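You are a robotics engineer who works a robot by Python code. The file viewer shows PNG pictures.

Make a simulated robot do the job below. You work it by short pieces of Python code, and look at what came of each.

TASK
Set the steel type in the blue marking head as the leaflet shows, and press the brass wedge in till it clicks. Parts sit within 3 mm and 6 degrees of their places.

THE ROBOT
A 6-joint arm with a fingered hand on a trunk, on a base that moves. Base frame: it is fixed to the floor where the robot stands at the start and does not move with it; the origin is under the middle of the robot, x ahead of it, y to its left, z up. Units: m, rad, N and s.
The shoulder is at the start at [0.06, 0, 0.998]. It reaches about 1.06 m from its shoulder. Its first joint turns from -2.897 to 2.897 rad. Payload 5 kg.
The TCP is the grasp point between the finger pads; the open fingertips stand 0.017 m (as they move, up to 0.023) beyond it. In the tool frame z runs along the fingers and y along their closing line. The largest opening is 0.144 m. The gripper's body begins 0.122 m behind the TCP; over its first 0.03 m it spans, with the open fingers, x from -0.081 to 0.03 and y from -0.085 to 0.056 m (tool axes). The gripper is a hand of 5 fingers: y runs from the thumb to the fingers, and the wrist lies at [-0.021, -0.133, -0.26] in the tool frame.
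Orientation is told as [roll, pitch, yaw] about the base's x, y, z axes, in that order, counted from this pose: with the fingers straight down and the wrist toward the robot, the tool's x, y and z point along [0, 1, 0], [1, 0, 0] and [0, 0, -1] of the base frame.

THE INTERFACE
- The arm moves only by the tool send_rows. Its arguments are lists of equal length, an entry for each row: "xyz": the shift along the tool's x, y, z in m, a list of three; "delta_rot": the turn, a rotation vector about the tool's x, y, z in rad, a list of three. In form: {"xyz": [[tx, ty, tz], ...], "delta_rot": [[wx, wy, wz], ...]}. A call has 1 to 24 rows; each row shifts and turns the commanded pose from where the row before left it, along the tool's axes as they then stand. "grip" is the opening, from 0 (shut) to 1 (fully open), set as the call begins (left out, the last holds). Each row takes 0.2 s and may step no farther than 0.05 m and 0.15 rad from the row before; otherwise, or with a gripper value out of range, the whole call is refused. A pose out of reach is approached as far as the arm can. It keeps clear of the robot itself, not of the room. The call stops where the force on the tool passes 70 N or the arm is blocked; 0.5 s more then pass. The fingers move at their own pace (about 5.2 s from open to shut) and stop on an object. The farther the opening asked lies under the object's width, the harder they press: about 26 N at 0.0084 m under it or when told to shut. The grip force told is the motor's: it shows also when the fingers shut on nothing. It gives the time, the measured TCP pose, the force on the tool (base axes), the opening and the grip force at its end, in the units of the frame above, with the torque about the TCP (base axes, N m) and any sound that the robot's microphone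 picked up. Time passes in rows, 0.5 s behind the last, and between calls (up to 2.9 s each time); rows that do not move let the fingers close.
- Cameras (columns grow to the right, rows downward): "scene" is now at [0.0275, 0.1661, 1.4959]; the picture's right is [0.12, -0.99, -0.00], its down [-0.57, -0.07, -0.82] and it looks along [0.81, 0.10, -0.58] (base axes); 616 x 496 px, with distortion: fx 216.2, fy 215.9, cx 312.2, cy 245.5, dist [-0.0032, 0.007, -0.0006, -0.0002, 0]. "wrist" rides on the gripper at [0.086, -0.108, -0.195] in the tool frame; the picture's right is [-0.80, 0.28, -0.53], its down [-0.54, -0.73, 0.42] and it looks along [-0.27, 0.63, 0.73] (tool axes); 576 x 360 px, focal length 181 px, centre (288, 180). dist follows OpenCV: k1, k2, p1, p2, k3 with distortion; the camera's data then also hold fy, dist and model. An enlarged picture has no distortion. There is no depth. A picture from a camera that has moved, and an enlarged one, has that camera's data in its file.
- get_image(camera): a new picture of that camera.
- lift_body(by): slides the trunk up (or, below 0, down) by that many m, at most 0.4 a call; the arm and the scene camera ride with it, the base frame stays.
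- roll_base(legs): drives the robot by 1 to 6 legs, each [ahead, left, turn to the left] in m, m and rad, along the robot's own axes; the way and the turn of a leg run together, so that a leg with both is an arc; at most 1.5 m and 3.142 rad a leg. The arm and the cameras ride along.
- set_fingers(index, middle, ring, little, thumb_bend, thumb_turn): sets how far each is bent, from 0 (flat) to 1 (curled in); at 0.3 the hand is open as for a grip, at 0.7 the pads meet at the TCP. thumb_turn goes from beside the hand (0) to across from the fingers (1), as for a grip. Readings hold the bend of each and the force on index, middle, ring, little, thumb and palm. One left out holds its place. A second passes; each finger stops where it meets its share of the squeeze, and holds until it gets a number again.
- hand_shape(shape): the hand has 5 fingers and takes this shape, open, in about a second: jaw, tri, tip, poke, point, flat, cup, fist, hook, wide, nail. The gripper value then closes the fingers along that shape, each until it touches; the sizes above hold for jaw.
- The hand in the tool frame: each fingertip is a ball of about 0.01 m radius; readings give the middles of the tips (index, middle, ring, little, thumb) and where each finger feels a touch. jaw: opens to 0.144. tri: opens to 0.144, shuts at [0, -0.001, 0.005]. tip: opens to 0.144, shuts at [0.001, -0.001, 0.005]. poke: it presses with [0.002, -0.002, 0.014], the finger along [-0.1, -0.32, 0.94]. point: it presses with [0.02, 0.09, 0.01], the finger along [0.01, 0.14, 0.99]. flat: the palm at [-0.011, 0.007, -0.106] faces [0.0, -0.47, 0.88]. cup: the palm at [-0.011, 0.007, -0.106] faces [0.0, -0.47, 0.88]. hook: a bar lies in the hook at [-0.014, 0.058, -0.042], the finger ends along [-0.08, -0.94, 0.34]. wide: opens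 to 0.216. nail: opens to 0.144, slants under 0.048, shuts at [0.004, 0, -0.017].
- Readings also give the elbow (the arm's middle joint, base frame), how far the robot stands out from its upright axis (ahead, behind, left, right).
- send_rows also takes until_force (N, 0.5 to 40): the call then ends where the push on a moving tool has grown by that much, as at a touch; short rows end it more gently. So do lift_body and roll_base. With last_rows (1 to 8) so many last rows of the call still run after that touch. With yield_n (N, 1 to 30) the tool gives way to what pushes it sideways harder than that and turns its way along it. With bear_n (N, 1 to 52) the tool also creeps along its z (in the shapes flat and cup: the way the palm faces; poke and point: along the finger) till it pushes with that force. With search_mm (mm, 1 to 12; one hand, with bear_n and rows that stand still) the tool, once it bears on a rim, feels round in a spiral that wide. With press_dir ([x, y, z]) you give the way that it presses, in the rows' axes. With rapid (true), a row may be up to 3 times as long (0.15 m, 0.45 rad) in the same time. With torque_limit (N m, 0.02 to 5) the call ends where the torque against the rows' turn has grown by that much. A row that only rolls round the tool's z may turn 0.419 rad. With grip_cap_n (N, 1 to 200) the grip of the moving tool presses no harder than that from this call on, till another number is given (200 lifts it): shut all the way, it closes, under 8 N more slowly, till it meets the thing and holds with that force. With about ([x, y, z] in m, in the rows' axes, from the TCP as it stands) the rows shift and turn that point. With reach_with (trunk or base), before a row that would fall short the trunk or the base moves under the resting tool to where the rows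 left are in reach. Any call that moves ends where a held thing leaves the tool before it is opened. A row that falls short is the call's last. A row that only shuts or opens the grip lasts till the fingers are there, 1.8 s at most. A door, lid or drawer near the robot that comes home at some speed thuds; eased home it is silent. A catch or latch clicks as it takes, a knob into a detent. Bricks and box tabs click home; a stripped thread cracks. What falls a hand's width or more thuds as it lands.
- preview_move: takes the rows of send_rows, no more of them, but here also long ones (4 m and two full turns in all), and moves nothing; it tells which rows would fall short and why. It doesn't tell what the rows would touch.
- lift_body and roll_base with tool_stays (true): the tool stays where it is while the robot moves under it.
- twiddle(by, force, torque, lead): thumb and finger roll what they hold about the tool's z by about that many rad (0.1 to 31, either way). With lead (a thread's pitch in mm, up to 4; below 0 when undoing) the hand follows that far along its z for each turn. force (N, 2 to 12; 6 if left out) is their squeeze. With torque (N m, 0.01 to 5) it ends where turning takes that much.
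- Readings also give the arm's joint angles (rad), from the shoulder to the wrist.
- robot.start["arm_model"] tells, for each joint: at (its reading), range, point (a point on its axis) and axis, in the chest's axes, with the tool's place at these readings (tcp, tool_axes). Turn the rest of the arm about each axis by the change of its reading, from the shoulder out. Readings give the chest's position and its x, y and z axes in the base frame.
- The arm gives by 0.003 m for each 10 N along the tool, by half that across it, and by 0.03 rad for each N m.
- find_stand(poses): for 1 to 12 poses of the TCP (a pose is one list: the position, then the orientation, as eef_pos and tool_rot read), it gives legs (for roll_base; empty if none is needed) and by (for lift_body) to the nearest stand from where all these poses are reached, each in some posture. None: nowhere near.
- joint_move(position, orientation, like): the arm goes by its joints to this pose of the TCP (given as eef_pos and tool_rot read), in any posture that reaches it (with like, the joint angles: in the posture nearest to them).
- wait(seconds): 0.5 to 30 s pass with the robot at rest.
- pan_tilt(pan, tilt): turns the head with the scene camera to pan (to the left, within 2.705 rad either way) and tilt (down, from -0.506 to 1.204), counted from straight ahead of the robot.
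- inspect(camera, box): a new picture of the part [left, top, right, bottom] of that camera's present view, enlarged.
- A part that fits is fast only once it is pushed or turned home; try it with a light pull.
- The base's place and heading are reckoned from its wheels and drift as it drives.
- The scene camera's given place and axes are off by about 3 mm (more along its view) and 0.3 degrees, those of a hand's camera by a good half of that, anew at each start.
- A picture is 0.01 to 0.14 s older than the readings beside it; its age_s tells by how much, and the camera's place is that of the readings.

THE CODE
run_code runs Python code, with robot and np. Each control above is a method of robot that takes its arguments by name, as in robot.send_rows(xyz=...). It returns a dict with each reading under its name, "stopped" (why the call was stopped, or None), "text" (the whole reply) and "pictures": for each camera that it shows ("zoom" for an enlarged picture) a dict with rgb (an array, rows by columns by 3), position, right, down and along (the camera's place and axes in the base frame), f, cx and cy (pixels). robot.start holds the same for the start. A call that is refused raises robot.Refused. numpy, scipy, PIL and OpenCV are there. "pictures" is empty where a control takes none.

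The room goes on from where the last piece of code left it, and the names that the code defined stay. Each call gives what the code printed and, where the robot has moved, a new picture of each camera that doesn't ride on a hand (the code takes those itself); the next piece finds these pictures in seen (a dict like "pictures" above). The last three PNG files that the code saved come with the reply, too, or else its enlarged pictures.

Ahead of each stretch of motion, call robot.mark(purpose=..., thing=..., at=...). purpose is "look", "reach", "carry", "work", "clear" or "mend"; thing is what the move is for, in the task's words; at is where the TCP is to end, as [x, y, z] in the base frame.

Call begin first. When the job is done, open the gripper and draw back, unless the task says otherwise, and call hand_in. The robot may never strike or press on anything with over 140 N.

Request:
begin()

```text
The code runs in /workdir/runs/start0.
time: 0.0
eef_pos: [0.3679, -0.3493, 1.168]
tool_rot: [0.001, -0.001, -0.001]
force: [-0.5, -0.6, 0.0]
ft_torque: [0.0, 0.0, -0.03]
grip_width: 0.1437
finger_force: 0.0
shape: jaw
bend: [0.3, 0.3, 0.3, 0.3, 0.3, 0.97]
finger forces: [0.0, 0.0, 0.0, 0.0, 0.0, 0.0]
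fingertips: [[0.0087, 0.0807, 0.0046], [-0.016, 0.0825, 0.0062], [-0.0384, 0.0828, -0.0001], [-0.0608, 0.0797, -0.0263], [-0.0002, -0.0835, 0.0028]]
joint angles: [1.129, -0.098, 0.0, 1.585, 0.089, 1.653, -1.66]
elbow: [0.0638, -0.0049, 1.3514]
trunk travel left (down, up): [-0.407, 0.183]
robot x, y, heading: [-0.0009, 0.0006, -0.004]
stands out: [0.476, 0.319, 0.319, 0.439]
chest position: [0.0, -0.0007, 0.9982]
chest axes: [[1.0, 0.0, -0.0001], [0.0, 1.0, 0.0004], [0.0001, -0.0004, 1.0]]
head pan, tilt: [0.124, 0.616]
at 0 s; pictures: scene
```

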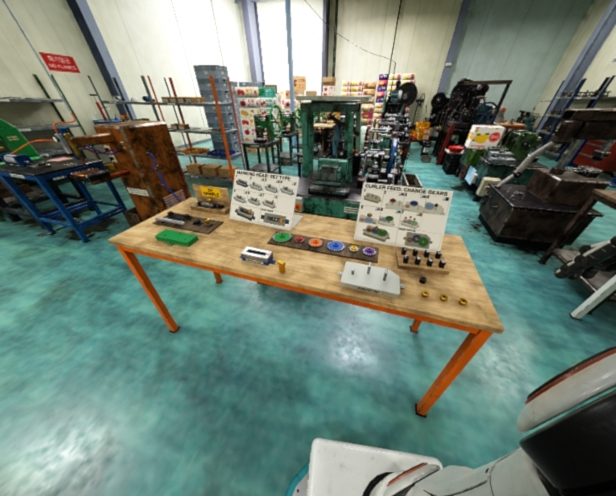

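```python
print(robot.start.keys())
print(robot.start['arm_model'])
r=robot.inspect(camera='scene',box=[220,160,310,235])
print(r['text'])
r=robot.inspect(camera='scene',box=[140,180,240,260])
r=robot.inspect(camera='scene',box=[220,220,310,290])
```

```text
dict_keys(['stopped', 'text', 'time', 'eef_pos', 'tool_rot', 'force', 'ft_torque', 'grip_width', 'finger_force', 'shape', 'bend', 'finger forces', 'fingertips', 'joint angles', 'elbow', 'trunk travel left (down, up)', 'robot x, y, heading', 'stands out', 'chest position', 'chest axes', 'head pan, tilt', 'pictures', 'arm_model'])
{'at': [1.12993, -0.09844, 0.0, 1.58458, 0.08919, 1.65335, -1.65946], 'range': [[-2.86234, 2.86234], [-1.46608, 2.05949], [0.0, 0.0], [0.03491, 2.56563], [-2.86234, 2.86234], [-2.86234, 2.86234], [-3.00197, 3.00197]], 'point': [[0.0599, 0.0003, -0.1714], [0.0599, 0.0004, 0.0003], [0.0554, 0.0099, 0.1059], [0.0616, -0.0032, 0.3561], [0.116, -0.1185, 0.4063], [0.2346, -0.3699, 0.43], [0.2767, -0.37, 0.3741]], 'axis': [[0.0001, -0.0004, -1.0], [0.9044, 0.4267, 0.0], [0.0, 0.0, 0.0], [0.9044, 0.4267, 0.0], [0.4251, -0.9011, 0.085], [0.9899, -0.0768, 0.1194], [0.6016, -0.0006, -0.7988]], 'slides': [False, False, False, False, False, False, False], 'tcp': [0.3678, -0.3488, 0.1697], 'tool_axes': [[0.0002, 1.0, -0.0006], [1.0, -0.0002, -0.0003], [-0.0003, -0.0006, -1.0]]}
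6.67 times; it has an f, cx and cy of its own
at 0 s; pictures: 002_zoom.png, 003_zoom.png, 004_zoom.png
```

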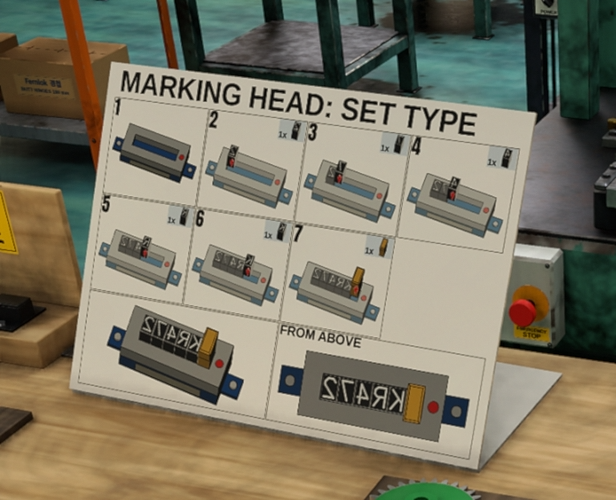

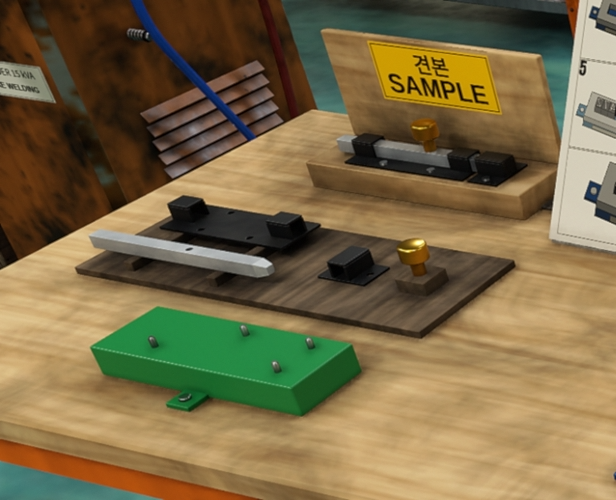

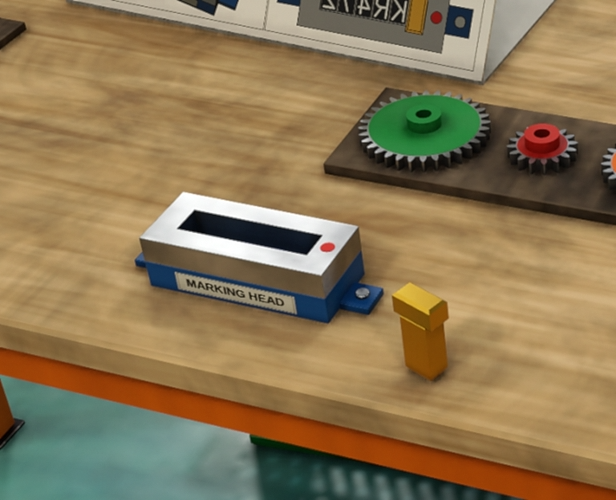

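```python
r=robot.inspect(camera='scene',box=[385,230,465,295])
r=robot.inspect(camera='scene',box=[255,203,295,233])
r=robot.inspect(camera='scene',box=[330,230,500,340])
```

```text
at 0 s; pictures: 005_zoom.png, 006_zoom.png, 007_zoom.png
```

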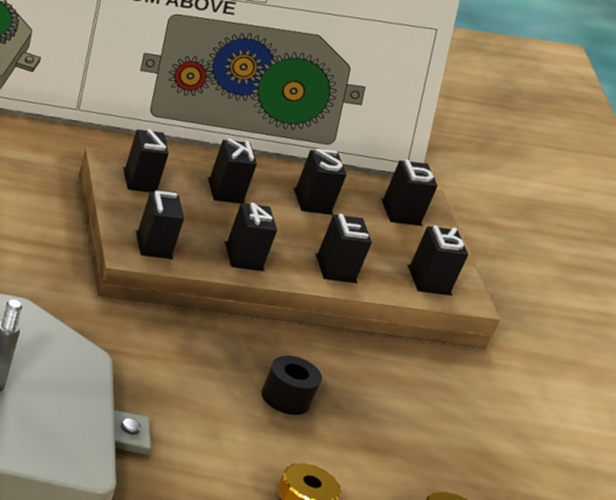

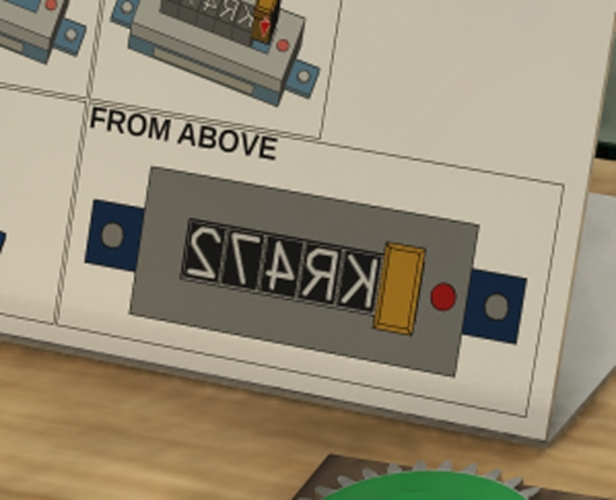

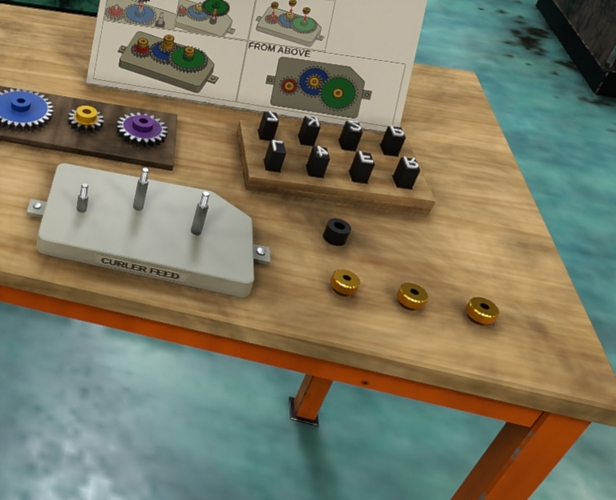

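```python
r=robot.inspect(camera='scene',box=[396,240,426,264])
r=robot.inspect(camera='scene',box=[420,245,450,269])
r=robot.inspect(camera='scene',box=[228,170,298,215])
print(robot.start['pictures']['scene'].keys())
for k,v in robot.start['pictures']['scene'].items():
    if k!='rgb': print(k,v)
for k,v in r['pictures']['zoom'].items():
    if k!='rgb': print(k,v)
```

```text
dict_keys(['position', 'right', 'down', 'along', 'f', 'cx', 'cy', 'fy', 'dist', 'model', 'age_s', 'rgb'])
position [0.0275 0.1661 1.4959]
right [ 1.244e-01 -9.922e-01 -4.000e-04]
down [-0.5734 -0.0715 -0.8162]
along [ 0.8098  0.1017 -0.5778]
f 216.2
cx 312.2
cy 245.5
fy 215.9
dist [-0.0032  0.007  -0.0006 -0.0002  0.    ]
model radial
age_s 0.055
position [0.0275 0.1661 1.4959]
right [ 1.244e-01 -9.922e-01 -4.000e-04]
down [-0.5734 -0.0715 -0.8162]
along [ 0.8098  0.1017 -0.5778]
f 1903.3
cx 741.1
cy 717.3
age_s 0.055
at 0 s; pictures: 008_zoom.png, 009_zoom.png, 010_zoom.png
```

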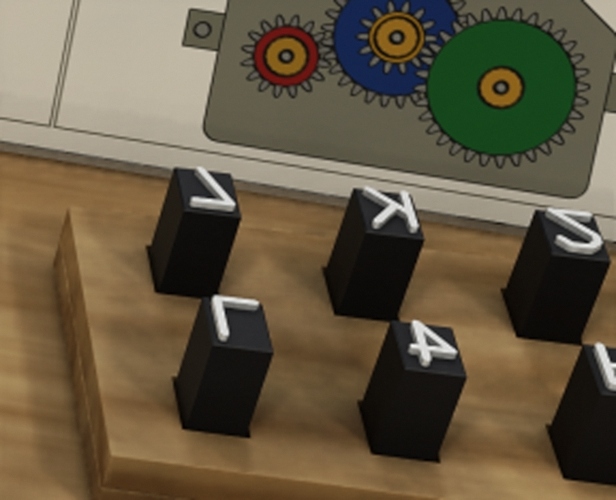

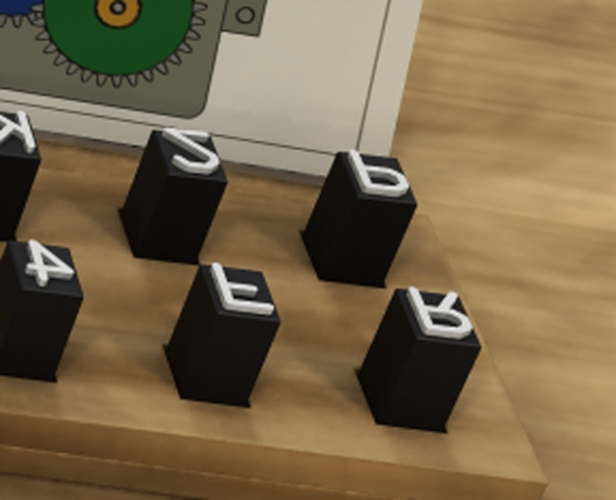

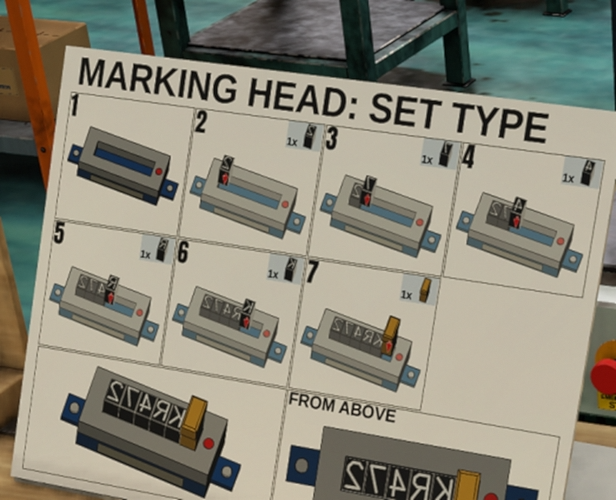

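```python
import cv2
from PIL import Image, ImageDraw
from scipy.spatial.transform import Rotation as Rot
from scipy.optimize import least_squares
np.set_printoptions(precision=4,suppress=True,linewidth=160)
def camR(p): return np.array([p['right'],p['down'],p['along']],float).T
def ray(p,u,v):
    fy=p.get('fy',p['f']) or p['f']
    if p.get('dist') is not None:
        K=np.array([[p['f'],0,p['cx']],[0,fy,p['cy']],[0,0,1]])
        x,y=cv2.undistortPoints(np.array([[[u,v]]],float),K,np.array(p['dist'],float))[0,0]
    else: x,y=(u-p['cx'])/p['f'],(v-p['cy'])/fy
    d=camR(p)@np.array([x,y,1.]); return np.array(p['position'],float),d/np.linalg.norm(d)
def hit(p,u,v,z):
    o,d=ray(p,u,v); return o+d*(z-o[2])/d[2]
def proj(p,X):
    X=np.atleast_2d(X).astype(float)
    c=(X-np.array(p['position']))@np.linalg.inv(camR(p)).T
    fy=p.get('fy',p['f']) or p['f']
    if p.get('dist') is not None:
        K=np.array([[p['f'],0,p['cx']],[0,fy,p['cy']],[0,0,1]])
        return cv2.projectPoints(c,np.zeros(3),np.zeros(3),K,np.array(p['dist'],float))[0][:,0]
    return np.stack([p['f']*c[:,0]/c[:,2]+p['cx'],fy*c[:,1]/c[:,2]+p['cy']],1)
def zoom(cam,box):
    return robot.inspect(camera=cam,box=[int(round(b)) for b in box])['pictures']['zoom']
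def save(a,n): Image.fromarray(np.asarray(a).astype(np.uint8)).save(n)
S0=robot.start['pictures']['scene']
Z0={}
Z0['head']=zoom('scene',[232,232,296,284])
Z0['rack']=zoom('scene',[392,236,454,286])
Z0['leaf']=zoom('scene',[220,160,310,235])
Z0['cur']=zoom('scene',[335,245,410,305])
Z0['leaf2']=zoom('scene',[350,175,455,260])
Z0['left']=zoom('scene',[140,180,240,260])
Z0['legR']=zoom('scene',[390,315,520,420])
Z0['legL']=zoom('scene',[85,230,215,335])
Z0['all']=zoom('scene',[100,100,510,430])
```

```text
at 0 s; pictures: 017_zoom.png, 018_zoom.png, 019_zoom.png
```

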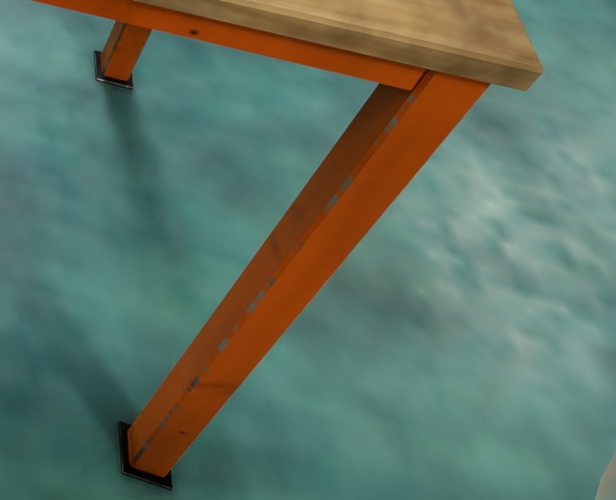

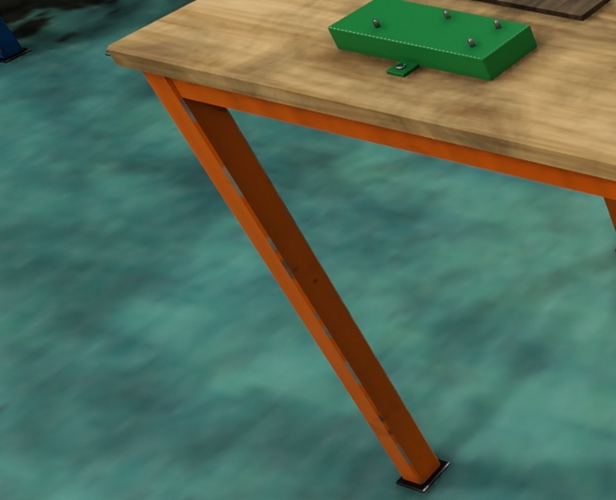

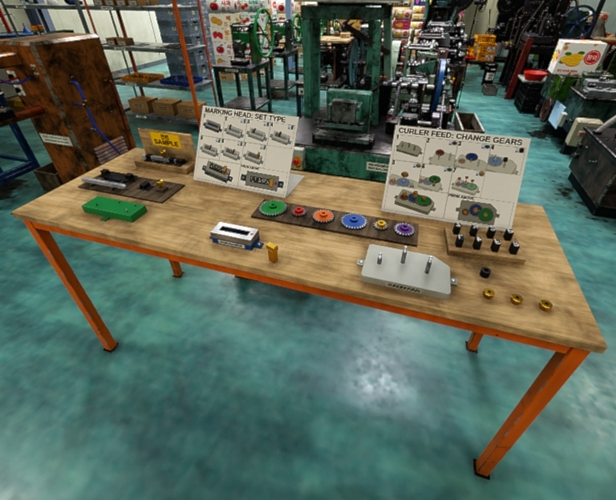

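```python
def zat(p,u,v,xy):
    o,d=ray(p,u,v); t=np.dot(np.array(xy)-o[:2],d[:2])/np.dot(d[:2],d[:2]); return o+t*d
fR=hit(Z0['legR'],164,477,0.005); print(fR, zat(Z0['legR'],489,85,fR[:2]))
fL=hit(Z0['legL'],403,479,0.005); print(fL, zat(Z0['legL'],144,72,fL[:2]))
print(hit(Z0['legR'],127,81,0.005))
for h in (0.74,0.76,0.78,0.8):
    print(h,'FR',hit(Z0['legR'],543,71,h),'FL',hit(Z0['legL'],107,48,h),'BR',hit(Z0['all'],542,206,h),'BL',hit(Z0['all'],136,148,h))
    print('  head',hit(Z0['all'],235,232,h+.04),'wedge',hit(Z0['all'],273,260,h),'rack',hit(Z0['all'],485,243,h+.02))
save(Z0['head']['rgb'],'a.png');save(Z0['rack']['rgb'],'b.png')
w=robot.get_image(camera='wrist')['pictures']['wrist']; save(w['rgb'],'c.png')
print({k:v for k,v in w.items() if k!='rgb'})
```

```text
[ 0.546 -0.408  0.005] [ 0.5457 -0.4083  0.8058]
[0.8601 1.3649 0.005 ] [0.8621 1.3635 0.8069]
[ 1.0827 -0.5033  0.005 ]
0.74 FR [ 0.6143 -0.514   0.74  ] FL [0.9865 1.5755 0.74  ] BR [ 1.3131 -0.6383  0.74  ] BL [1.6858 1.4525 0.74  ]
  head [0.9224 0.5832 0.78  ] wedge [0.8355 0.4246 0.74  ] rack [ 0.9953 -0.3106  0.76  ]
0.76 FR [ 0.5987 -0.496   0.76  ] FL [0.9612 1.5382 0.76  ] BR [ 1.279  -0.6171  0.76  ] BL [1.6419 1.4184 0.76  ]
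  head [0.8974 0.5716 0.8   ] wedge [0.8141 0.4178 0.76  ] rack [ 0.969  -0.2976  0.78  ]
0.78 FR [ 0.5832 -0.478   0.78  ] FL [0.9358 1.5009 0.78  ] BR [ 1.245  -0.5958  0.78  ] BL [1.598  1.3844 0.78  ]
  head [0.8724 0.5599 0.82  ] wedge [0.7927 0.4109 0.78  ] rack [ 0.9427 -0.2846  0.8   ]
0.8 FR [ 0.5677 -0.46    0.8   ] FL [0.9104 1.4636 0.8   ] BR [ 1.211  -0.5745  0.8   ] BL [1.5541 1.3504 0.8   ]
  head [0.8474 0.5483 0.84  ] wedge [0.7714 0.4041 0.8   ] rack [ 0.9164 -0.2717  0.82  ]
{'position': array([ 0.2581, -0.263 ,  1.3621]), 'right': array([ 0.2832, -0.7962,  0.5346]), 'down': array([-0.7257, -0.5423, -0.4234]), 'along': array([ 0.627 , -0.268 , -0.7314]), 'f': 180.9, 'cx': 288.0, 'cy': 180.0, 'age_s': 0.043}
at 0 s; pictures: a.png, b.png, c.png
```

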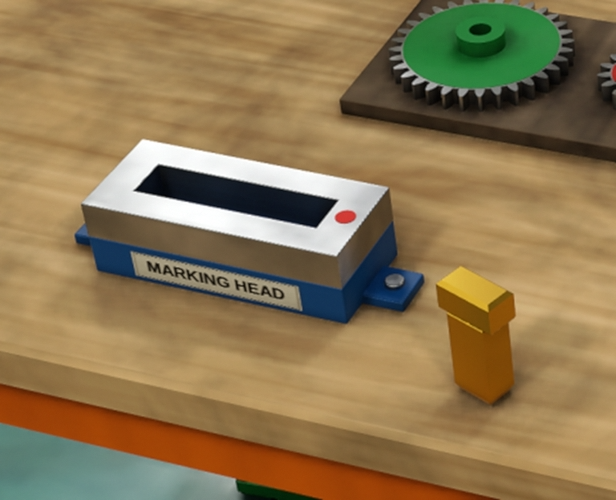

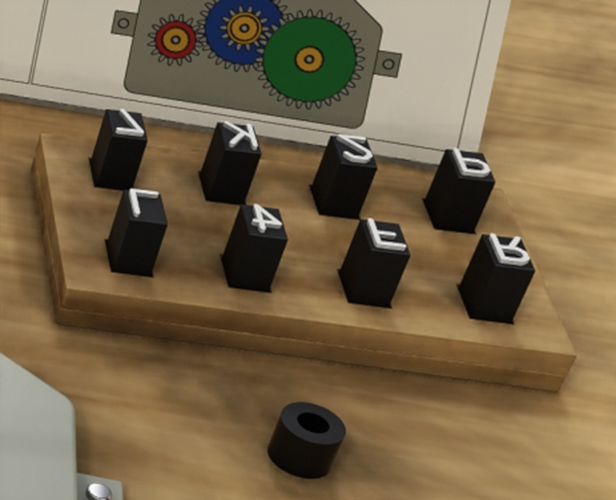

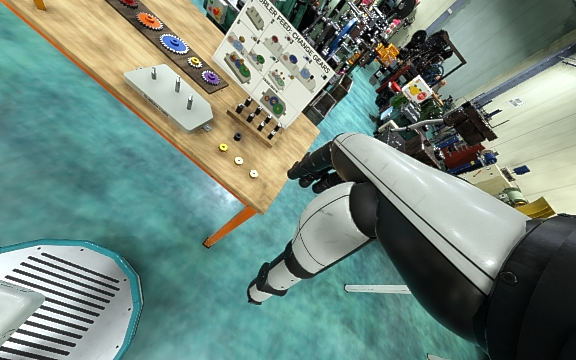

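```python
W0={}
W0['rack']=zoom('wrist',[205,88,301,148])
W0['leaf']=zoom('wrist',[150,0,374,140])
h=0.835
FR=hit(Z0['legR'],543,71,h);FL=hit(Z0['legL'],107,48,h);print(FR,FL,hit(Z0['all'],542,206,h))
ey=(FL-FR)/np.linalg.norm(FL-FR); ex=np.array([ey[1],-ey[0],0]); print(ex,np.degrees(np.arctan2(ex[1],ex[0])))
def T(X): 
    X=np.array(X)-FR; return np.array([X@ex,X@ey,X[2]])
p=Z0['head']
b=hit(p,347,322,h); print('head FR bottom',T(b)); t=zat(p,336,257,b[:2]); print(T(t))
for uv in [(336,257),(82,203),(142,140),(388,187),(135,190),(159,164),(337,200),(318,227)]: print(uv,T(hit(p,*uv,t[2])))
b=hit(p,492,404,h); print('wedge',T(b),T(hit(p,456,385,h)),T(hit(p,513,388,h)))
print('robot',T([0,0,h]))
```

```text
[ 0.5405 -0.4285  0.835 ] [0.866  1.3984 0.835 ] [ 1.1515 -0.5372  0.835 ]
[ 0.9845 -0.1754  0.    ] -10.101892222952296
head FR bottom [0.0662 0.9218 0.    ]
[0.066  0.9222 0.0406]
(336, 257) [0.066  0.9222 0.0406]
(82, 203) [0.0673 1.061  0.0406]
(142, 140) [0.123  1.0612 0.0406]
(388, 187) [0.1238 0.923  0.0406]
(135, 190) [0.0844 1.0418 0.0406]
(159, 164) [0.1072 1.0419 0.0406]
(337, 200) [0.1066 0.9423 0.0406]
(318, 227) [0.0844 0.9412 0.0406]
wedge [0.0334 0.831  0.    ] [0.0404 0.8524 0.    ] [0.0464 0.826  0.    ]
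robot [-0.6073  0.327   0.    ]
at 0 s; pictures: 021_zoom.png, 022_zoom.png
```

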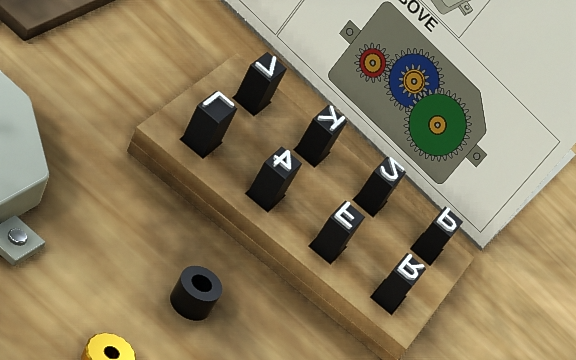

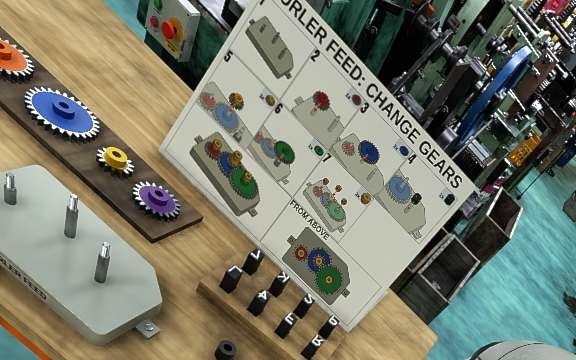

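```python
def tri(*obs):
    A=np.zeros((3,3));b=np.zeros(3);R=[]
    for p,u,v in obs:
        o,d=ray(p,u,v);M=np.eye(3)-np.outer(d,d);A+=M;b+=M@o;R.append((o,M))
    X=np.linalg.solve(A,b); return X,max(np.linalg.norm(M@(X-o)) for o,M in R)
a,b=Z0['rack'],W0['rack']
for n,u1,u2 in [('rack FL top',(64,304),(137,126)),('rack FL bot',(57,323),(128,152)),('rack FRtop',(575,355),(409,348)),('spacer',(312,423),(201,283)),('gear',(309,59),(437,125)),('gear r',(175,39),(373,62)),('4 apex',(258,207),(291,151)),('L corner',(132,193),(216,93))]:
    X,e=tri((a,*u1),(b,*u2)); print(n,X,T(X),e)
save(Z0['leaf2']['rgb'],'a.png')
for n,uv in [('7',(127,124)),('K',(240,137)),('2',(354,150)),('P',(471,164)),('L',(145,205)),('4',(265,220)),('F',(386,236)),('R',(510,251))]:
    print(n,T(hit(a,*uv,h+.056)))
print(T(hit(b,483,248,h)),T(hit(W0['leaf'],160,151,h)))
p=Z0['leaf']; print(T(hit(p,69,389,h)),T(hit(p,478,469,h)),T(hit(p,561,373,h)))
```

```text
rack FL top [ 0.8018 -0.1235  0.8653] [0.2037 0.3461 0.0303] 0.0020297437932716694
rack FL bot [ 0.8019 -0.1245  0.8485] [0.204  0.3451 0.0135] 0.0020683881916326607
rack FRtop [ 0.7876 -0.3347  0.8665] [0.2268 0.1356 0.0315] 0.001483350968850858
spacer [ 0.7271 -0.2086  0.8681] [0.1451 0.2492 0.0331] 0.0020432516241204648
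gear [ 0.9761 -0.2708  0.8879] [0.4012 0.2316 0.0529] 0.0018065326130211792
gear r [ 0.9873 -0.2088  0.8878] [0.4013 0.2946 0.0528] 0.0014150363027760008
4 apex [ 0.8326 -0.2055  0.9008] [0.2484 0.2708 0.0658] 0.0008382534619006628
L corner [ 0.8324 -0.1508  0.9026] [0.2387 0.3246 0.0676] 0.0015703357828409884
7 [0.3142 0.3214 0.056 ]
K [0.319  0.2706 0.056 ]
2 [0.3238 0.2202 0.056 ]
P [0.3281 0.1694 0.056 ]
L [0.2504 0.3159 0.056 ]
4 [0.2548 0.2648 0.056 ]
F [0.2585 0.2143 0.056 ]
R [0.2633 0.1633 0.056 ]
[0.4    0.1486 0.    ] [0.4027 0.582  0.    ]
[0.4137 1.3727 0.    ] [0.3923 0.9401 0.    ] [ 0.5854  0.9301 -0.    ]
at 0 s; pictures: a.png
```

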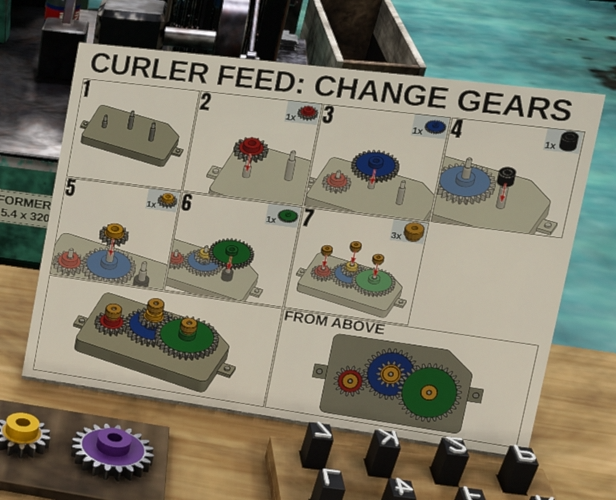

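```python
AM=robot.start['arm_model']
q0=np.array(AM['at']);AP=np.array(AM['point']);AX=np.array(AM['axis']);RG=np.array(AM['range'])
R0=np.array([[0,1,0],[1,0,0],[0,0,-1.]]).T
def Rrpy(r): return Rot.from_euler('xyz',r).as_matrix()@R0
def rpy(R): return Rot.from_matrix(R@R0.T).as_euler('xyz')
def fk(q,pts=False):
    R=np.eye(3);t=np.zeros(3);P=[]
    for i in range(7):
        P.append(R@AP[i]+t)
        if i==2: continue
        Ri=Rot.from_rotvec(AX[i]/np.linalg.norm(AX[i])*(q[i]-q0[i])).as_matrix()
        t=t+R@(AP[i]-Ri@AP[i]);R=R@Ri
    out=(R@np.array(AM['tcp'])+t,R@np.array(AM['tool_axes']).T)
    return out+(np.array(P),) if pts else out
idx=[0,1,3,4,5,6]
def ik(p,R,qi):
    def f(x):
        q=np.zeros(7);q[idx]=x;pp,RR=fk(q)
        return np.r_[pp-p,0.3*Rot.from_matrix(RR@R.T).as_rotvec()]
    s=least_squares(f,np.array(qi)[idx]);q=np.zeros(7);q[idx]=s.x;return q,np.linalg.norm(s.fun)
h=0.846
FR=hit(Z0['legR'],543,71,h);FL=hit(Z0['legL'],107,48,h)
print('robot',T([0,0,h]))
HT=T(hit(Z0['head'],237,195,h+.04));print('head',HT)
for n,uv in [('7',(127,124)),('2',(354,150)),('R',(510,251))]: print(n,T(hit(a,*uv,h+.054)))
def sim(stand,cz,dirn,src):
    c=np.array([stand[0],stand[1],cz-h])
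    q=q0.copy();p0,_=fk(q)
    A=np.array([src[0],src[1],0.05])-c;B=np.array([HT[0],HT[1]+.04,0.05])-c
    for s in np.linspace(0,1,8): q,e=ik(p0+(A-p0)*s,Rrpy([0,0,0.09*s]),q)
    print('rack',q,round(e,4))
    for s in np.linspace(0,1,9):
        q,e=ik(A+(B-A)*s+[0,0,.08],Rrpy([0,0,0.09+(dirn*np.pi-.09)*s]),q);print('  ',s,q,round(e,4))
    q,e=ik(B,Rrpy([0,0,np.pi]),q);print('head',q,round(e,4)); print(fk(q,True)[2]+c)
for d in (1,-1): sim((-0.39,0.6),0.998,d,(0.31,0.22))
```

```text
robot [-0.5972  0.3188  0.    ]
head [0.094  0.9749 0.04  ]
7 [0.3106 0.3158 0.054 ]
2 [0.32   0.2161 0.054 ]
R [0.2605 0.16   0.054 ]
rack [ 0.6821  0.6858  0.      1.2035  0.3279  0.9937 -1.3436] 0.0
   0.0 [ 0.6821  0.6476  0.      1.0688  0.2033  1.1708 -1.2844] 0.0
   0.125 [ 0.6209  0.5233  0.      1.262   0.2693  1.3143 -1.6786] 0.0
   0.25 [ 0.5222  0.4423  0.      1.3823  0.2404  1.4863 -2.0023] 0.0
   0.375 [ 0.3822  0.3928  0.      1.4537  0.1629  1.6505 -2.2713] 0.0
   0.5 [ 0.203   0.3761  0.      1.4772  0.0635  1.7992 -2.498 ] 0.0
   0.625 [-0.0067  0.4009  0.      1.4419 -0.0493  1.9423 -2.6978] 0.0
   0.75 [-0.2318  0.478   0.      1.3295 -0.1856  2.1051 -2.8962] 0.0
   0.875 [-0.4552  0.6211  0.      1.1101 -0.3839  2.3384 -3.1432] 0.0
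   1.0 [-0.6636  0.8809  0.      0.6802 -0.9174  2.9226 -3.7167] 0.0
head [-0.6636  0.8782  0.      0.8794 -0.5297  2.4297 -3.3811] 0.0
[[-0.3301  0.6003 -0.0194]
 [-0.3302  0.6004  0.1523]
 [-0.2658  0.6507  0.2201]
 [-0.0961  0.7835  0.348 ]
 [ 0.0113  0.8674  0.3621]
 [ 0.2273  1.0362  0.3103]
 [ 0.1852  1.0362  0.2544]]
rack [ 0.6821  0.6858  0.      1.2035  0.3279  0.9937 -1.3436] 0.0
   0.0 [ 0.6821  0.6476  0.      1.0688  0.2033  1.1708 -1.2844] 0.0
   0.125 [ 0.4969  0.3041  0.      1.5771 -0.0028  0.7335 -0.488 ] 0.0
   0.25 [ 0.2294  0.1354  0.      1.794  -0.6713  0.7902  0.5686] 0.0
   0.375 [-0.0589  0.1313  0.      1.7989 -1.0373  1.2381  1.1446] 0.0
   0.5 [-0.2873  0.25    0.      1.6488 -1.1661  1.7445  1.4212] 0.0
   0.625 [-0.4373  0.4229  0.      1.4101 -1.2393  2.2288  1.5844] 0.0
   0.75 [-0.5324  0.6036  0.      1.1376 -1.3527  2.724   1.6691] 0.0
   0.875 [-0.6008  0.7336  0.      0.9297 -1.4339  3.1416  1.7988] 0.0063
   1.0 [-0.6636  0.8809  0.      0.6802 -0.9174  2.9226  2.5665] 0.0
head [-0.6636  0.8782  0.      0.8794 -0.5297  2.4297  2.9021] 0.0
[[-0.3301  0.6003 -0.0194]
 [-0.3302  0.6004  0.1523]
 [-0.2658  0.6507  0.2201]
 [-0.0961  0.7835  0.348 ]
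 [ 0.0113  0.8674  0.3621]
 [ 0.2273  1.0362  0.3103]
 [ 0.1852  1.0362  0.2544]]
at 0 s; pictures: none, as the robot has not moved
```

```python
def sim2(stand,cz,dirn,src,dy):
    c=np.array([stand[0],stand[1],cz-h])
    q=q0.copy();p0,_=fk(q);Q=[];E=0
    A=np.array([src[0],src[1],0.05])-c;B=np.array([HT[0],HT[1]+dy,0.05])-c
    for s in np.linspace(0,1,8): q,e=ik(p0+(A-p0)*s,Rrpy([0,0,0.09*s]),q)
    Q.append(q);E=max(E,e)
    for s in np.linspace(0,1,13):
        q,e=ik(A+(B-A)*s+[0,0,.06],Rrpy([0,0,0.09+(dirn*np.pi-.09)*s]),q);Q.append(q);E=max(E,e)
    q,e=ik(B,Rrpy([0,0,np.pi*dirn]),q);Q.append(q);Q=np.array(Q)
    print(stand,cz,dirn,'err %.4f'%E,'min',Q.min(0)[idx].round(2),'max',Q.max(0)[idx].round(2))
for st in [(-0.33,0.55),(-0.33,0.62),(-0.33,0.7),(-0.28,0.62),(-0.38,0.62)]:
    for cz in (0.998,1.08,1.15):
        sim2(st,cz,-1,(0.32,0.216),0.04)
for cz in (0.998,1.08,1.15): sim2((-0.33,0.62),cz,0,(0.32,0.27),-0.02)
```

```text
(-0.33, 0.55) 0.998 -1 err 0.0000 min [-0.77 -0.01  0.85 -1.15  0.59 -1.4 ] max [0.67 0.83 2.01 0.42 2.71 3.09]
(-0.33, 0.55) 1.08 -1 err 0.0000 min [-0.77  0.09  1.   -1.11  0.36 -1.52] max [0.67 0.89 2.12 0.6  2.34 3.16]
(-0.33, 0.55) 1.15 -1 err 0.0000 min [-0.77  0.22  1.07 -1.21  0.17 -1.67] max [0.67 0.98 2.17 0.77 2.13 3.19]
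(-0.33, 0.62) 0.998 -1 err 0.0000 min [-0.7  -0.01  1.15 -1.14  0.6  -1.46] max [0.76 0.66 2.01 0.37 2.54 3.04]
(-0.33, 0.62) 1.08 -1 err 0.0000 min [-0.7   0.09  1.27 -1.11  0.38 -1.56] max [0.76 0.74 2.11 0.51 2.22 3.1 ]
(-0.33, 0.62) 1.15 -1 err 0.0000 min [-0.7   0.22  1.32 -1.21  0.2  -1.66] max [0.76 0.84 2.17 0.64 2.02 3.13]
(-0.33, 0.7) 0.998 -1 err 0.0000 min [-0.59  0.02  0.88 -1.14  0.63 -1.51] max [0.85 0.81 1.98 0.28 2.43 2.96]
(-0.33, 0.7) 1.08 -1 err 0.0000 min [-0.59  0.12  1.02 -1.1   0.42 -1.57] max [0.84 0.88 2.08 0.4  2.13 3.03]
(-0.33, 0.7) 1.15 -1 err 0.0000 min [-0.59  0.24  1.09 -1.19  0.26 -1.64] max [0.84 0.97 2.13 0.56 1.93 3.06]
(-0.28, 0.62) 0.998 -1 err 0.0000 min [-0.75 -0.15  1.34 -1.13  0.58 -1.56] max [0.82 0.55 2.15 0.42 2.42 3.13]
(-0.28, 0.62) 1.08 -1 err 0.0000 min [-0.75 -0.04  1.45 -1.11  0.35 -1.67] max [0.82 0.64 2.26 0.57 2.12 3.18]
(-0.28, 0.62) 1.15 -1 err 0.0000 min [-0.75  0.1   1.5  -1.26  0.17 -1.79] max [0.82 0.74 2.32 0.76 1.92 3.19]
(-0.38, 0.62) 0.998 -1 err 0.0000 min [-0.65  0.13  0.91 -1.2   0.64 -1.36] max [0.71 0.8  1.86 0.31 2.76 2.93]
(-0.38, 0.62) 1.08 -1 err 0.0000 min [-0.65  0.22  1.05 -1.1   0.43 -1.44] max [0.71 0.86 1.96 0.44 2.37 3.02]
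(-0.38, 0.62) 1.15 -1 err 0.0000 min [-0.65  0.33  1.11 -1.16  0.26 -1.53] max [0.71 0.95 2.   0.55 2.16 3.06]
(-0.33, 0.62) 0.998 0 err 0.0000 min [-0.94 -0.32  1.39 -1.03  0.58 -1.41] max [0.7  0.51 2.31 0.41 1.03 1.26]
(-0.33, 0.62) 1.08 0 err 0.0000 min [-0.94 -0.2   1.5  -1.21  0.31 -1.53] max [0.7  0.61 2.43 0.58 0.86 1.59]
(-0.33, 0.62) 1.15 0 err 0.0000 min [-0.94 -0.04  1.55 -1.46  0.07 -1.67] max [0.7  0.71 2.49 1.02 0.74 1.93]
at 0 s; pictures: none, as the robot has not moved
```

```python
def sim3(stand,cz,dirn,src,dy,tilt):
    c=np.array([stand[0],stand[1],cz-h])
    q=q0.copy();p0,_=fk(q);Q=[];E=0
    A=np.array([src[0],src[1],0.05])-c;B=np.array([HT[0],HT[1]+dy,0.055])-c
    for s in np.linspace(0,1,8): q,e=ik(p0+(A-p0)*s,Rrpy([tilt*s,0,0.09*s]),q)
    Q.append(q);E=max(E,e)
    for s in np.linspace(0,1,13):
        q,e=ik(A+(B-A)*s+[0,0,.06],Rrpy([tilt,0,0.09+(dirn*np.pi-.09)*s]),q);Q.append(q);E=max(E,e)
    q,e=ik(B,Rrpy([tilt,0,np.pi*dirn]),q);Q.append(q);Q=np.array(Q)
    print(stand,cz,dirn,tilt,'err %.4f'%E,'min',Q.min(0)[idx].round(2),'max',Q.max(0)[idx].round(2))
for st in [(-0.38,0.66),(-0.38,0.72),(-0.35,0.75),(-0.42,0.7)]:
    for cz in (0.998,1.05):
        for tilt in (0,-0.15):
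            sim3(st,cz,-1,(0.32,0.216),0.04,tilt)
for st in [(-0.38,0.66),(-0.38,0.72)]:
  for tilt in (0,-0.15):
    sim3(st,0.998,-1,(0.26,0.16),-0.01,tilt)
    sim3(st,0.998,0,(0.315,0.265),-0.025,tilt)
```

```text
(-0.38, 0.66) 0.998 -1 0 err 0.0000 min [-0.6   0.14  0.83 -1.18  0.67 -1.39] max [0.75 0.84 1.84 0.26 2.68 2.9 ]
(-0.38, 0.66) 0.998 -1 -0.15 err 0.0000 min [-0.55  0.22  1.03 -1.23  0.67 -1.38] max [0.71 0.73 1.74 0.28 2.69 2.85]
(-0.38, 0.66) 1.05 -1 0 err 0.0000 min [-0.6   0.19  0.94 -1.11  0.53 -1.43] max [0.75 0.87 1.91 0.34 2.43 2.96]
(-0.38, 0.66) 1.05 -1 -0.15 err 0.0000 min [-0.55  0.27  1.12 -1.14  0.54 -1.42] max [0.71 0.77 1.81 0.36 2.44 2.89]
(-0.38, 0.72) 0.998 -1 0 err 0.3405 min [-0.52  0.54 -1.5  -2.87  1.36 -1.42] max [0.81 2.21 1.32 0.16 4.05 1.49]
(-0.38, 0.72) 0.998 -1 -0.15 err 0.0000 min [-0.47  0.24  0.72 -1.21  0.69 -1.42] max [0.78 0.89 1.7  0.22 2.6  2.77]
(-0.38, 0.72) 1.05 -1 0 err 0.0000 min [-0.52  0.21  0.51 -1.11  0.55 -1.45] max [0.81 1.07 1.88 0.25 2.35 2.9 ]
(-0.38, 0.72) 1.05 -1 -0.15 err 0.0000 min [-0.47  0.29  0.84 -1.13  0.56 -1.46] max [0.78 0.92 1.77 0.29 2.37 2.81]
(-0.35, 0.75) 0.998 -1 0 err 0.3482 min [-0.52  1.09 -1.65 -3.05  1.42 -1.48] max [0.87 2.37 0.5  0.15 3.14 3.19]
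(-0.35, 0.75) 0.998 -1 -0.15 err 0.0000 min [-0.44  0.18  0.71 -1.18  0.67 -1.49] max [0.84 0.9  1.78 0.23 2.48 2.77]
(-0.35, 0.75) 1.05 -1 0 err 0.0000 min [-0.5   0.14  0.47 -1.1   0.51 -1.51] max [0.87 1.1  1.97 0.28 2.25 2.92]
(-0.35, 0.75) 1.05 -1 -0.15 err 0.0000 min [-0.44  0.23  0.84 -1.13  0.54 -1.53] max [0.84 0.93 1.85 0.31 2.27 2.81]
(-0.42, 0.7) 0.998 -1 0 err 0.2677 min [-0.52  0.64 -1.29 -2.73  1.49 -1.33] max [0.76 2.05 1.12 0.06 3.89 1.68]
(-0.42, 0.7) 0.998 -1 -0.15 err 0.0000 min [-0.47  0.34  0.53 -1.32  0.74 -1.33] max [0.72 1.   1.57 0.16 2.84 2.73]
(-0.42, 0.7) 1.05 -1 0 err 0.0034 min [-0.52  0.31  0.21 -1.13  0.61 -1.36] max [0.76 1.24 1.75 0.19 2.52 2.84]
(-0.42, 0.7) 1.05 -1 -0.15 err 0.0000 min [-0.47  0.39  0.7  -1.16  0.61 -1.36] max [0.72 0.99 1.64 0.23 2.53 2.78]
(-0.38, 0.66) 0.998 -1 0 err 0.0000 min [-0.54  0.06  0.83 -1.15  0.64 -1.53] max [0.87 0.84 1.93 0.27 2.57 2.85]
(-0.38, 0.66) 0.998 0 0 err 0.0000 min [-0.76 -0.23  1.08 -0.96  0.58 -1.37] max [0.7  0.7  2.22 0.33 1.15 1.12]
(-0.38, 0.66) 0.998 -1 -0.15 err 0.0000 min [-0.48  0.14  1.05 -1.18  0.63 -1.54] max [0.84 0.72 1.84 0.32 2.58 2.79]
(-0.38, 0.66) 0.998 0 -0.15 err 0.0000 min [-0.83 -0.19  1.22 -1.06  0.56 -1.33] max [0.66 0.62 2.19 0.32 1.07 1.06]
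(-0.38, 0.72) 0.998 -1 0 err 0.3359 min [-0.47  0.46 -1.59 -2.99  1.47 -1.54] max [0.92 2.32 1.43 0.15 4.08 1.38]
(-0.38, 0.72) 0.998 0 0 err 0.0000 min [-0.64 -0.28  0.79 -0.9   0.59 -1.41] max [0.77 0.86 2.3  0.34 1.31 1.01]
(-0.38, 0.72) 0.998 -1 -0.15 err 0.0000 min [-0.39  0.18  0.7  -1.18  0.67 -1.56] max [0.89 0.9  1.78 0.24 2.51 2.7 ]
(-0.38, 0.72) 0.998 0 -0.15 err 0.0000 min [-0.72 -0.24  1.01 -1.04  0.56 -1.39] max [0.73 0.74 2.23 0.28 1.07 1.01]
at 0 s; pictures: none, as the robot has not moved
```

```python
goal=FR+ex*-0.38+ey*0.665
th=np.arctan2(ex[1],ex[0])
rx,ry,rh=robot.start['robot x, y, heading']
def R2(a): return np.array([[np.cos(a),-np.sin(a)],[np.sin(a),np.cos(a)]])
d=R2(-rh)@(goal[:2]-[rx,ry]); dth=th-rh
V=np.array([[np.sin(dth),-(1-np.cos(dth))],[1-np.cos(dth),np.sin(dth)]])/dth
leg=np.linalg.solve(V,d); print(goal,leg,dth)
tcp=goal[:2]+R2(th)@np.array([0.37,-0.349])
robot.mark(purpose='reach',thing='steel type in its rack',at=[float(tcp[0]),float(tcp[1]),1.168])
last=robot.roll_base(legs=[[float(leg[0]),float(leg[1]),float(dth)]])
print(last['text'])
```

```text
[0.2745 0.3027 0.846 ] [0.2474 0.3261] -0.17231127997212664
time: 2.6
eef_pos: [0.578, -0.1126, 1.1675]
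tool_rot: [0.0, -0.001, -0.171]
force: [-0.5, 0.6, -0.4]
ft_torque: [0.02, -0.03, 0.02]
grip_width: 0.1437
finger_force: 0.2
shape: jaw
bend: [0.3, 0.3, 0.3, 0.3, 0.3, 0.97]
finger forces: [0.0, 0.0, 0.1, 0.0, 0.0, 0.0]
fingertips: [[0.0087, 0.0807, 0.0046], [-0.016, 0.0825, 0.0062], [-0.0384, 0.0828, -0.0001], [-0.0608, 0.0797, -0.0263], [-0.0002, -0.0835, 0.0028]]
joint angles: [1.131, -0.098, 0.0, 1.585, 0.089, 1.653, -1.66]
elbow: [0.3382, 0.283, 1.3535]
trunk travel left (down, up): [-0.407, 0.183]
robot x, y, heading: [0.2767, 0.2977, -0.175]
stands out: [0.475, 0.319, 0.319, 0.439]
chest position: [0.2762, 0.2964, 0.9987]
chest axes: [[0.985, -0.1725, 0.0], [0.1725, 0.985, 0.0006], [-0.0001, -0.0006, 1.0]]
head pan, tilt: [0.124, 0.616]
at 3 s; pictures: scene
```

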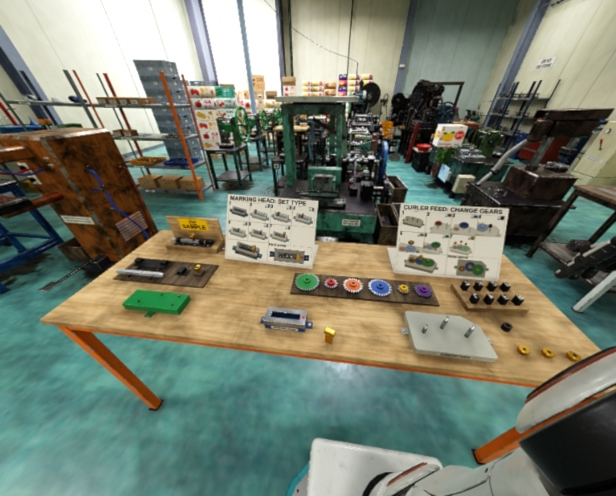

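```python
Z1={}
Z1['head']=zoom('scene',[254,294,318,346])
Z1['wedge']=zoom('scene',[312,321,347,349])
Z1['rack']=zoom('scene',[448,262,532,330])
```

```text
at 3 s; pictures: 025_zoom.png, 026_zoom.png, 027_zoom.png
```

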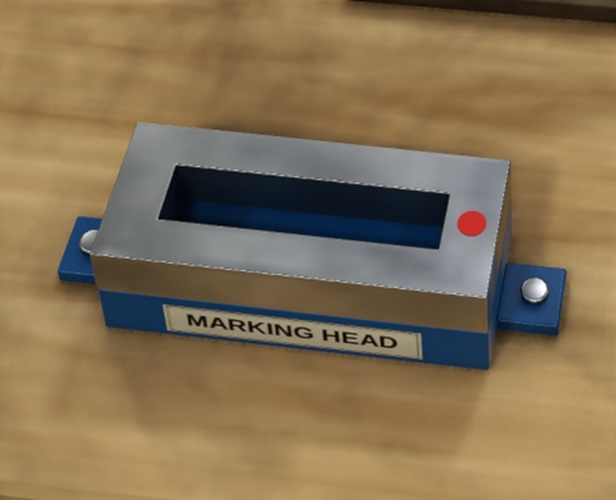

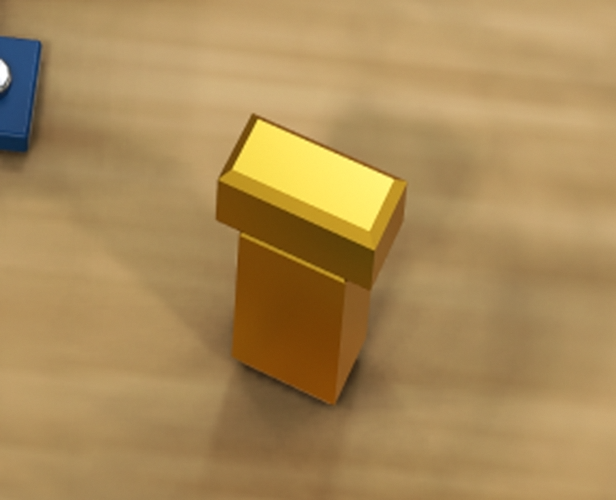

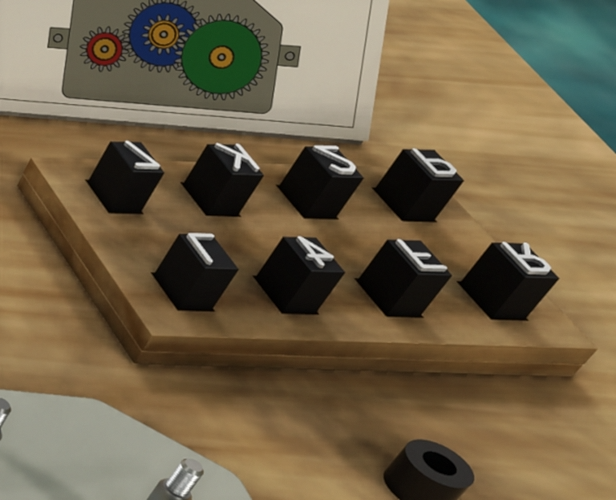

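```python
Z1['l1']=zoom('scene',[226,232,270,268])
Z1['l2']=zoom('scene',[266,238,312,275])
Z1['l3']=zoom('scene',[264,222,296,248])
```

```text
at 3 s; pictures: 028_zoom.png, 029_zoom.png, 030_zoom.png
```

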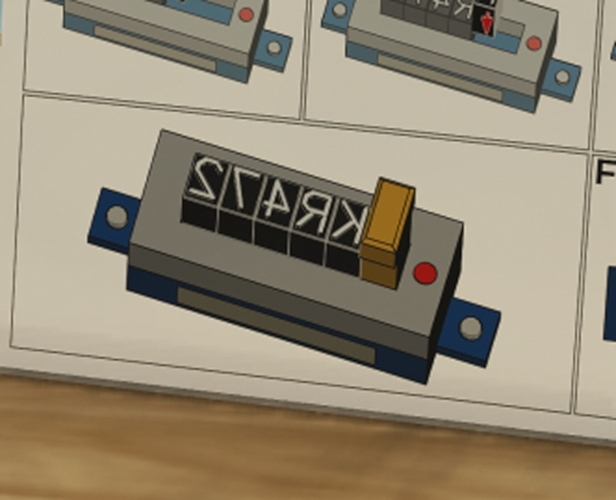

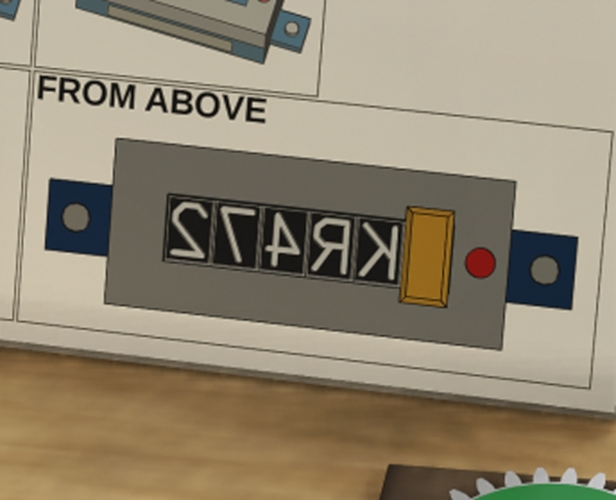

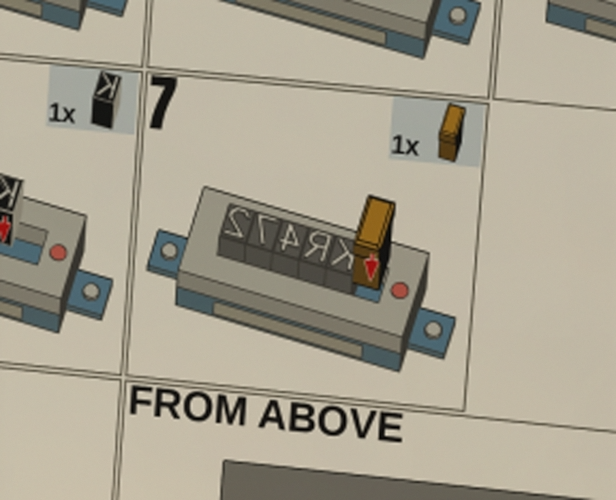

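```python
w=robot.get_image(camera='wrist')['pictures']['wrist']; save(w['rgb'],'a.png')
def zoomat(cam,X,wpx,base=None):
    p=base or robot.get_image(camera=cam)['pictures'][cam]
    H,W=p['rgb'].shape[:2];u,v=proj(p,X)[0];hp=wpx*H/W
    l=min(max(u-wpx/2,0),W-wpx);t=min(max(v-hp/2,0),H-hp)
    return zoom(cam,[l,t,l+wpx,t+hp])
W1={}
rc=hit(Z1['rack'],310,220,h+.04);print(rc)
W1['rack']=zoomat('wrist',rc,128,w); save(W1['rack']['rgb'],'b.png')
hc=hit(Z1['head'],305,206,h+.04);print(hc,proj(w,hc))
```

```text
[ 0.8591 -0.2355  0.886 ]
[0.7916 0.5226 0.886 ] [[-75.2248  34.2438]]
at 3 s; pictures: a.png, b.png
```

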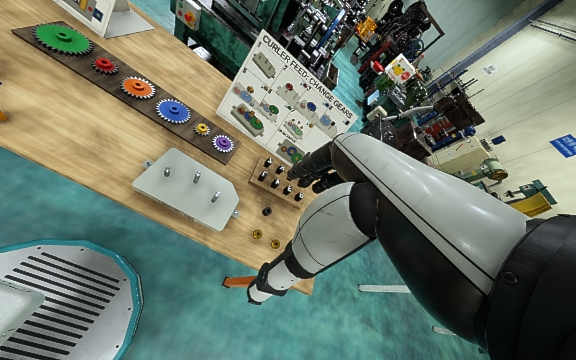

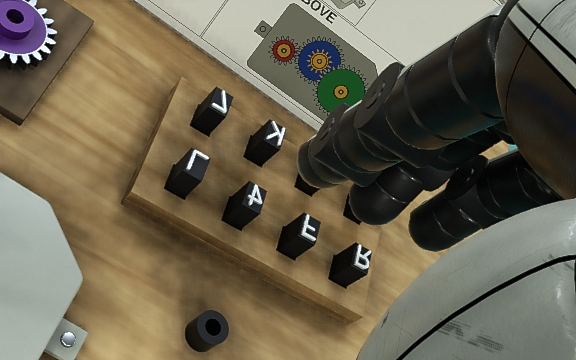

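```python
a,b=Z1['rack'],W1['rack']
for n,u1,u2 in [('rack FL top',(151,336),(129,195)),('rack FL bot',(138,364),(122,203)),('rack BLtop',(32,158),(183,76)),('spacer',(441,462),(213,327)),('gear',(221,57),(341,92)),('gear r',(104,48),(283,50)),('4 apex',(298,239),(259,185)),('L corner',(189,236),(196,151))]:
    X,e=tri((a,*u1),(b,*u2)); print(n,X,e)
print('scene-scene')
for n,u1,u2 in [('dot',(345,217),(471,223)),('FRtop',(336,257),(488,297)),('BL',(142,140),(138,122)),('FRbot',(347,322),(489,369))]:
    print(n,tri((Z0['head'],*u1),(Z1['head'],*u2)))
for n,u1,u2 in [('rack FL bot',(57,323),(138,364)),('gear',(309,59),(221,57)),('L',(132,193),(189,236))]:
    print(n,tri((Z0['rack'],*u1),(Z1['rack'],*u2)))
Z1['r1']=zoom('scene',[456,274,500,310])
Z1['r2']=zoom('scene',[482,274,528,311])
W1['r1']=zoom('wrist',[243,155,315,200])
```

```text
rack FL top [ 0.802 -0.124  0.868] 0.0033961645672852497
rack FL bot [ 0.8031 -0.1255  0.8485] 0.0013705907126114055
rack BLtop [ 0.9248 -0.1365  0.8672] 0.001205873723711751
spacer [ 0.7283 -0.209   0.8694] 0.002525653092792654
gear [ 0.9808 -0.2746  0.8841] 0.001814811248918977
gear r [ 0.989  -0.2097  0.8864] 0.0018543390728312794
4 apex [ 0.8382 -0.2103  0.8946] 0.0012834036750031751
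L corner [ 0.8396 -0.1543  0.8976] 0.0017531167772780615
scene-scene
dot (array([0.7777, 0.4646, 0.8918]), np.float64(0.0001672794911859131))
FRtop (array([0.7479, 0.4597, 0.8921]), np.float64(0.00024300418655885274))
BL (array([0.8266, 0.5838, 0.8915]), np.float64(0.0001481830949333784))
FRbot (array([0.7479, 0.4598, 0.8521]), np.float64(0.00035385209902779187))
rack FL bot (array([ 0.8035, -0.1243,  0.8501]), np.float64(0.00011772247923111213))
gear (array([ 0.9798, -0.272 ,  0.8876]), np.float64(8.225157667689745e-05))
L (array([ 0.8404, -0.1534,  0.899 ]), np.float64(0.000245228791762867))
at 3 s; pictures: 033_zoom.png, 034_zoom.png, 035_zoom.png
```

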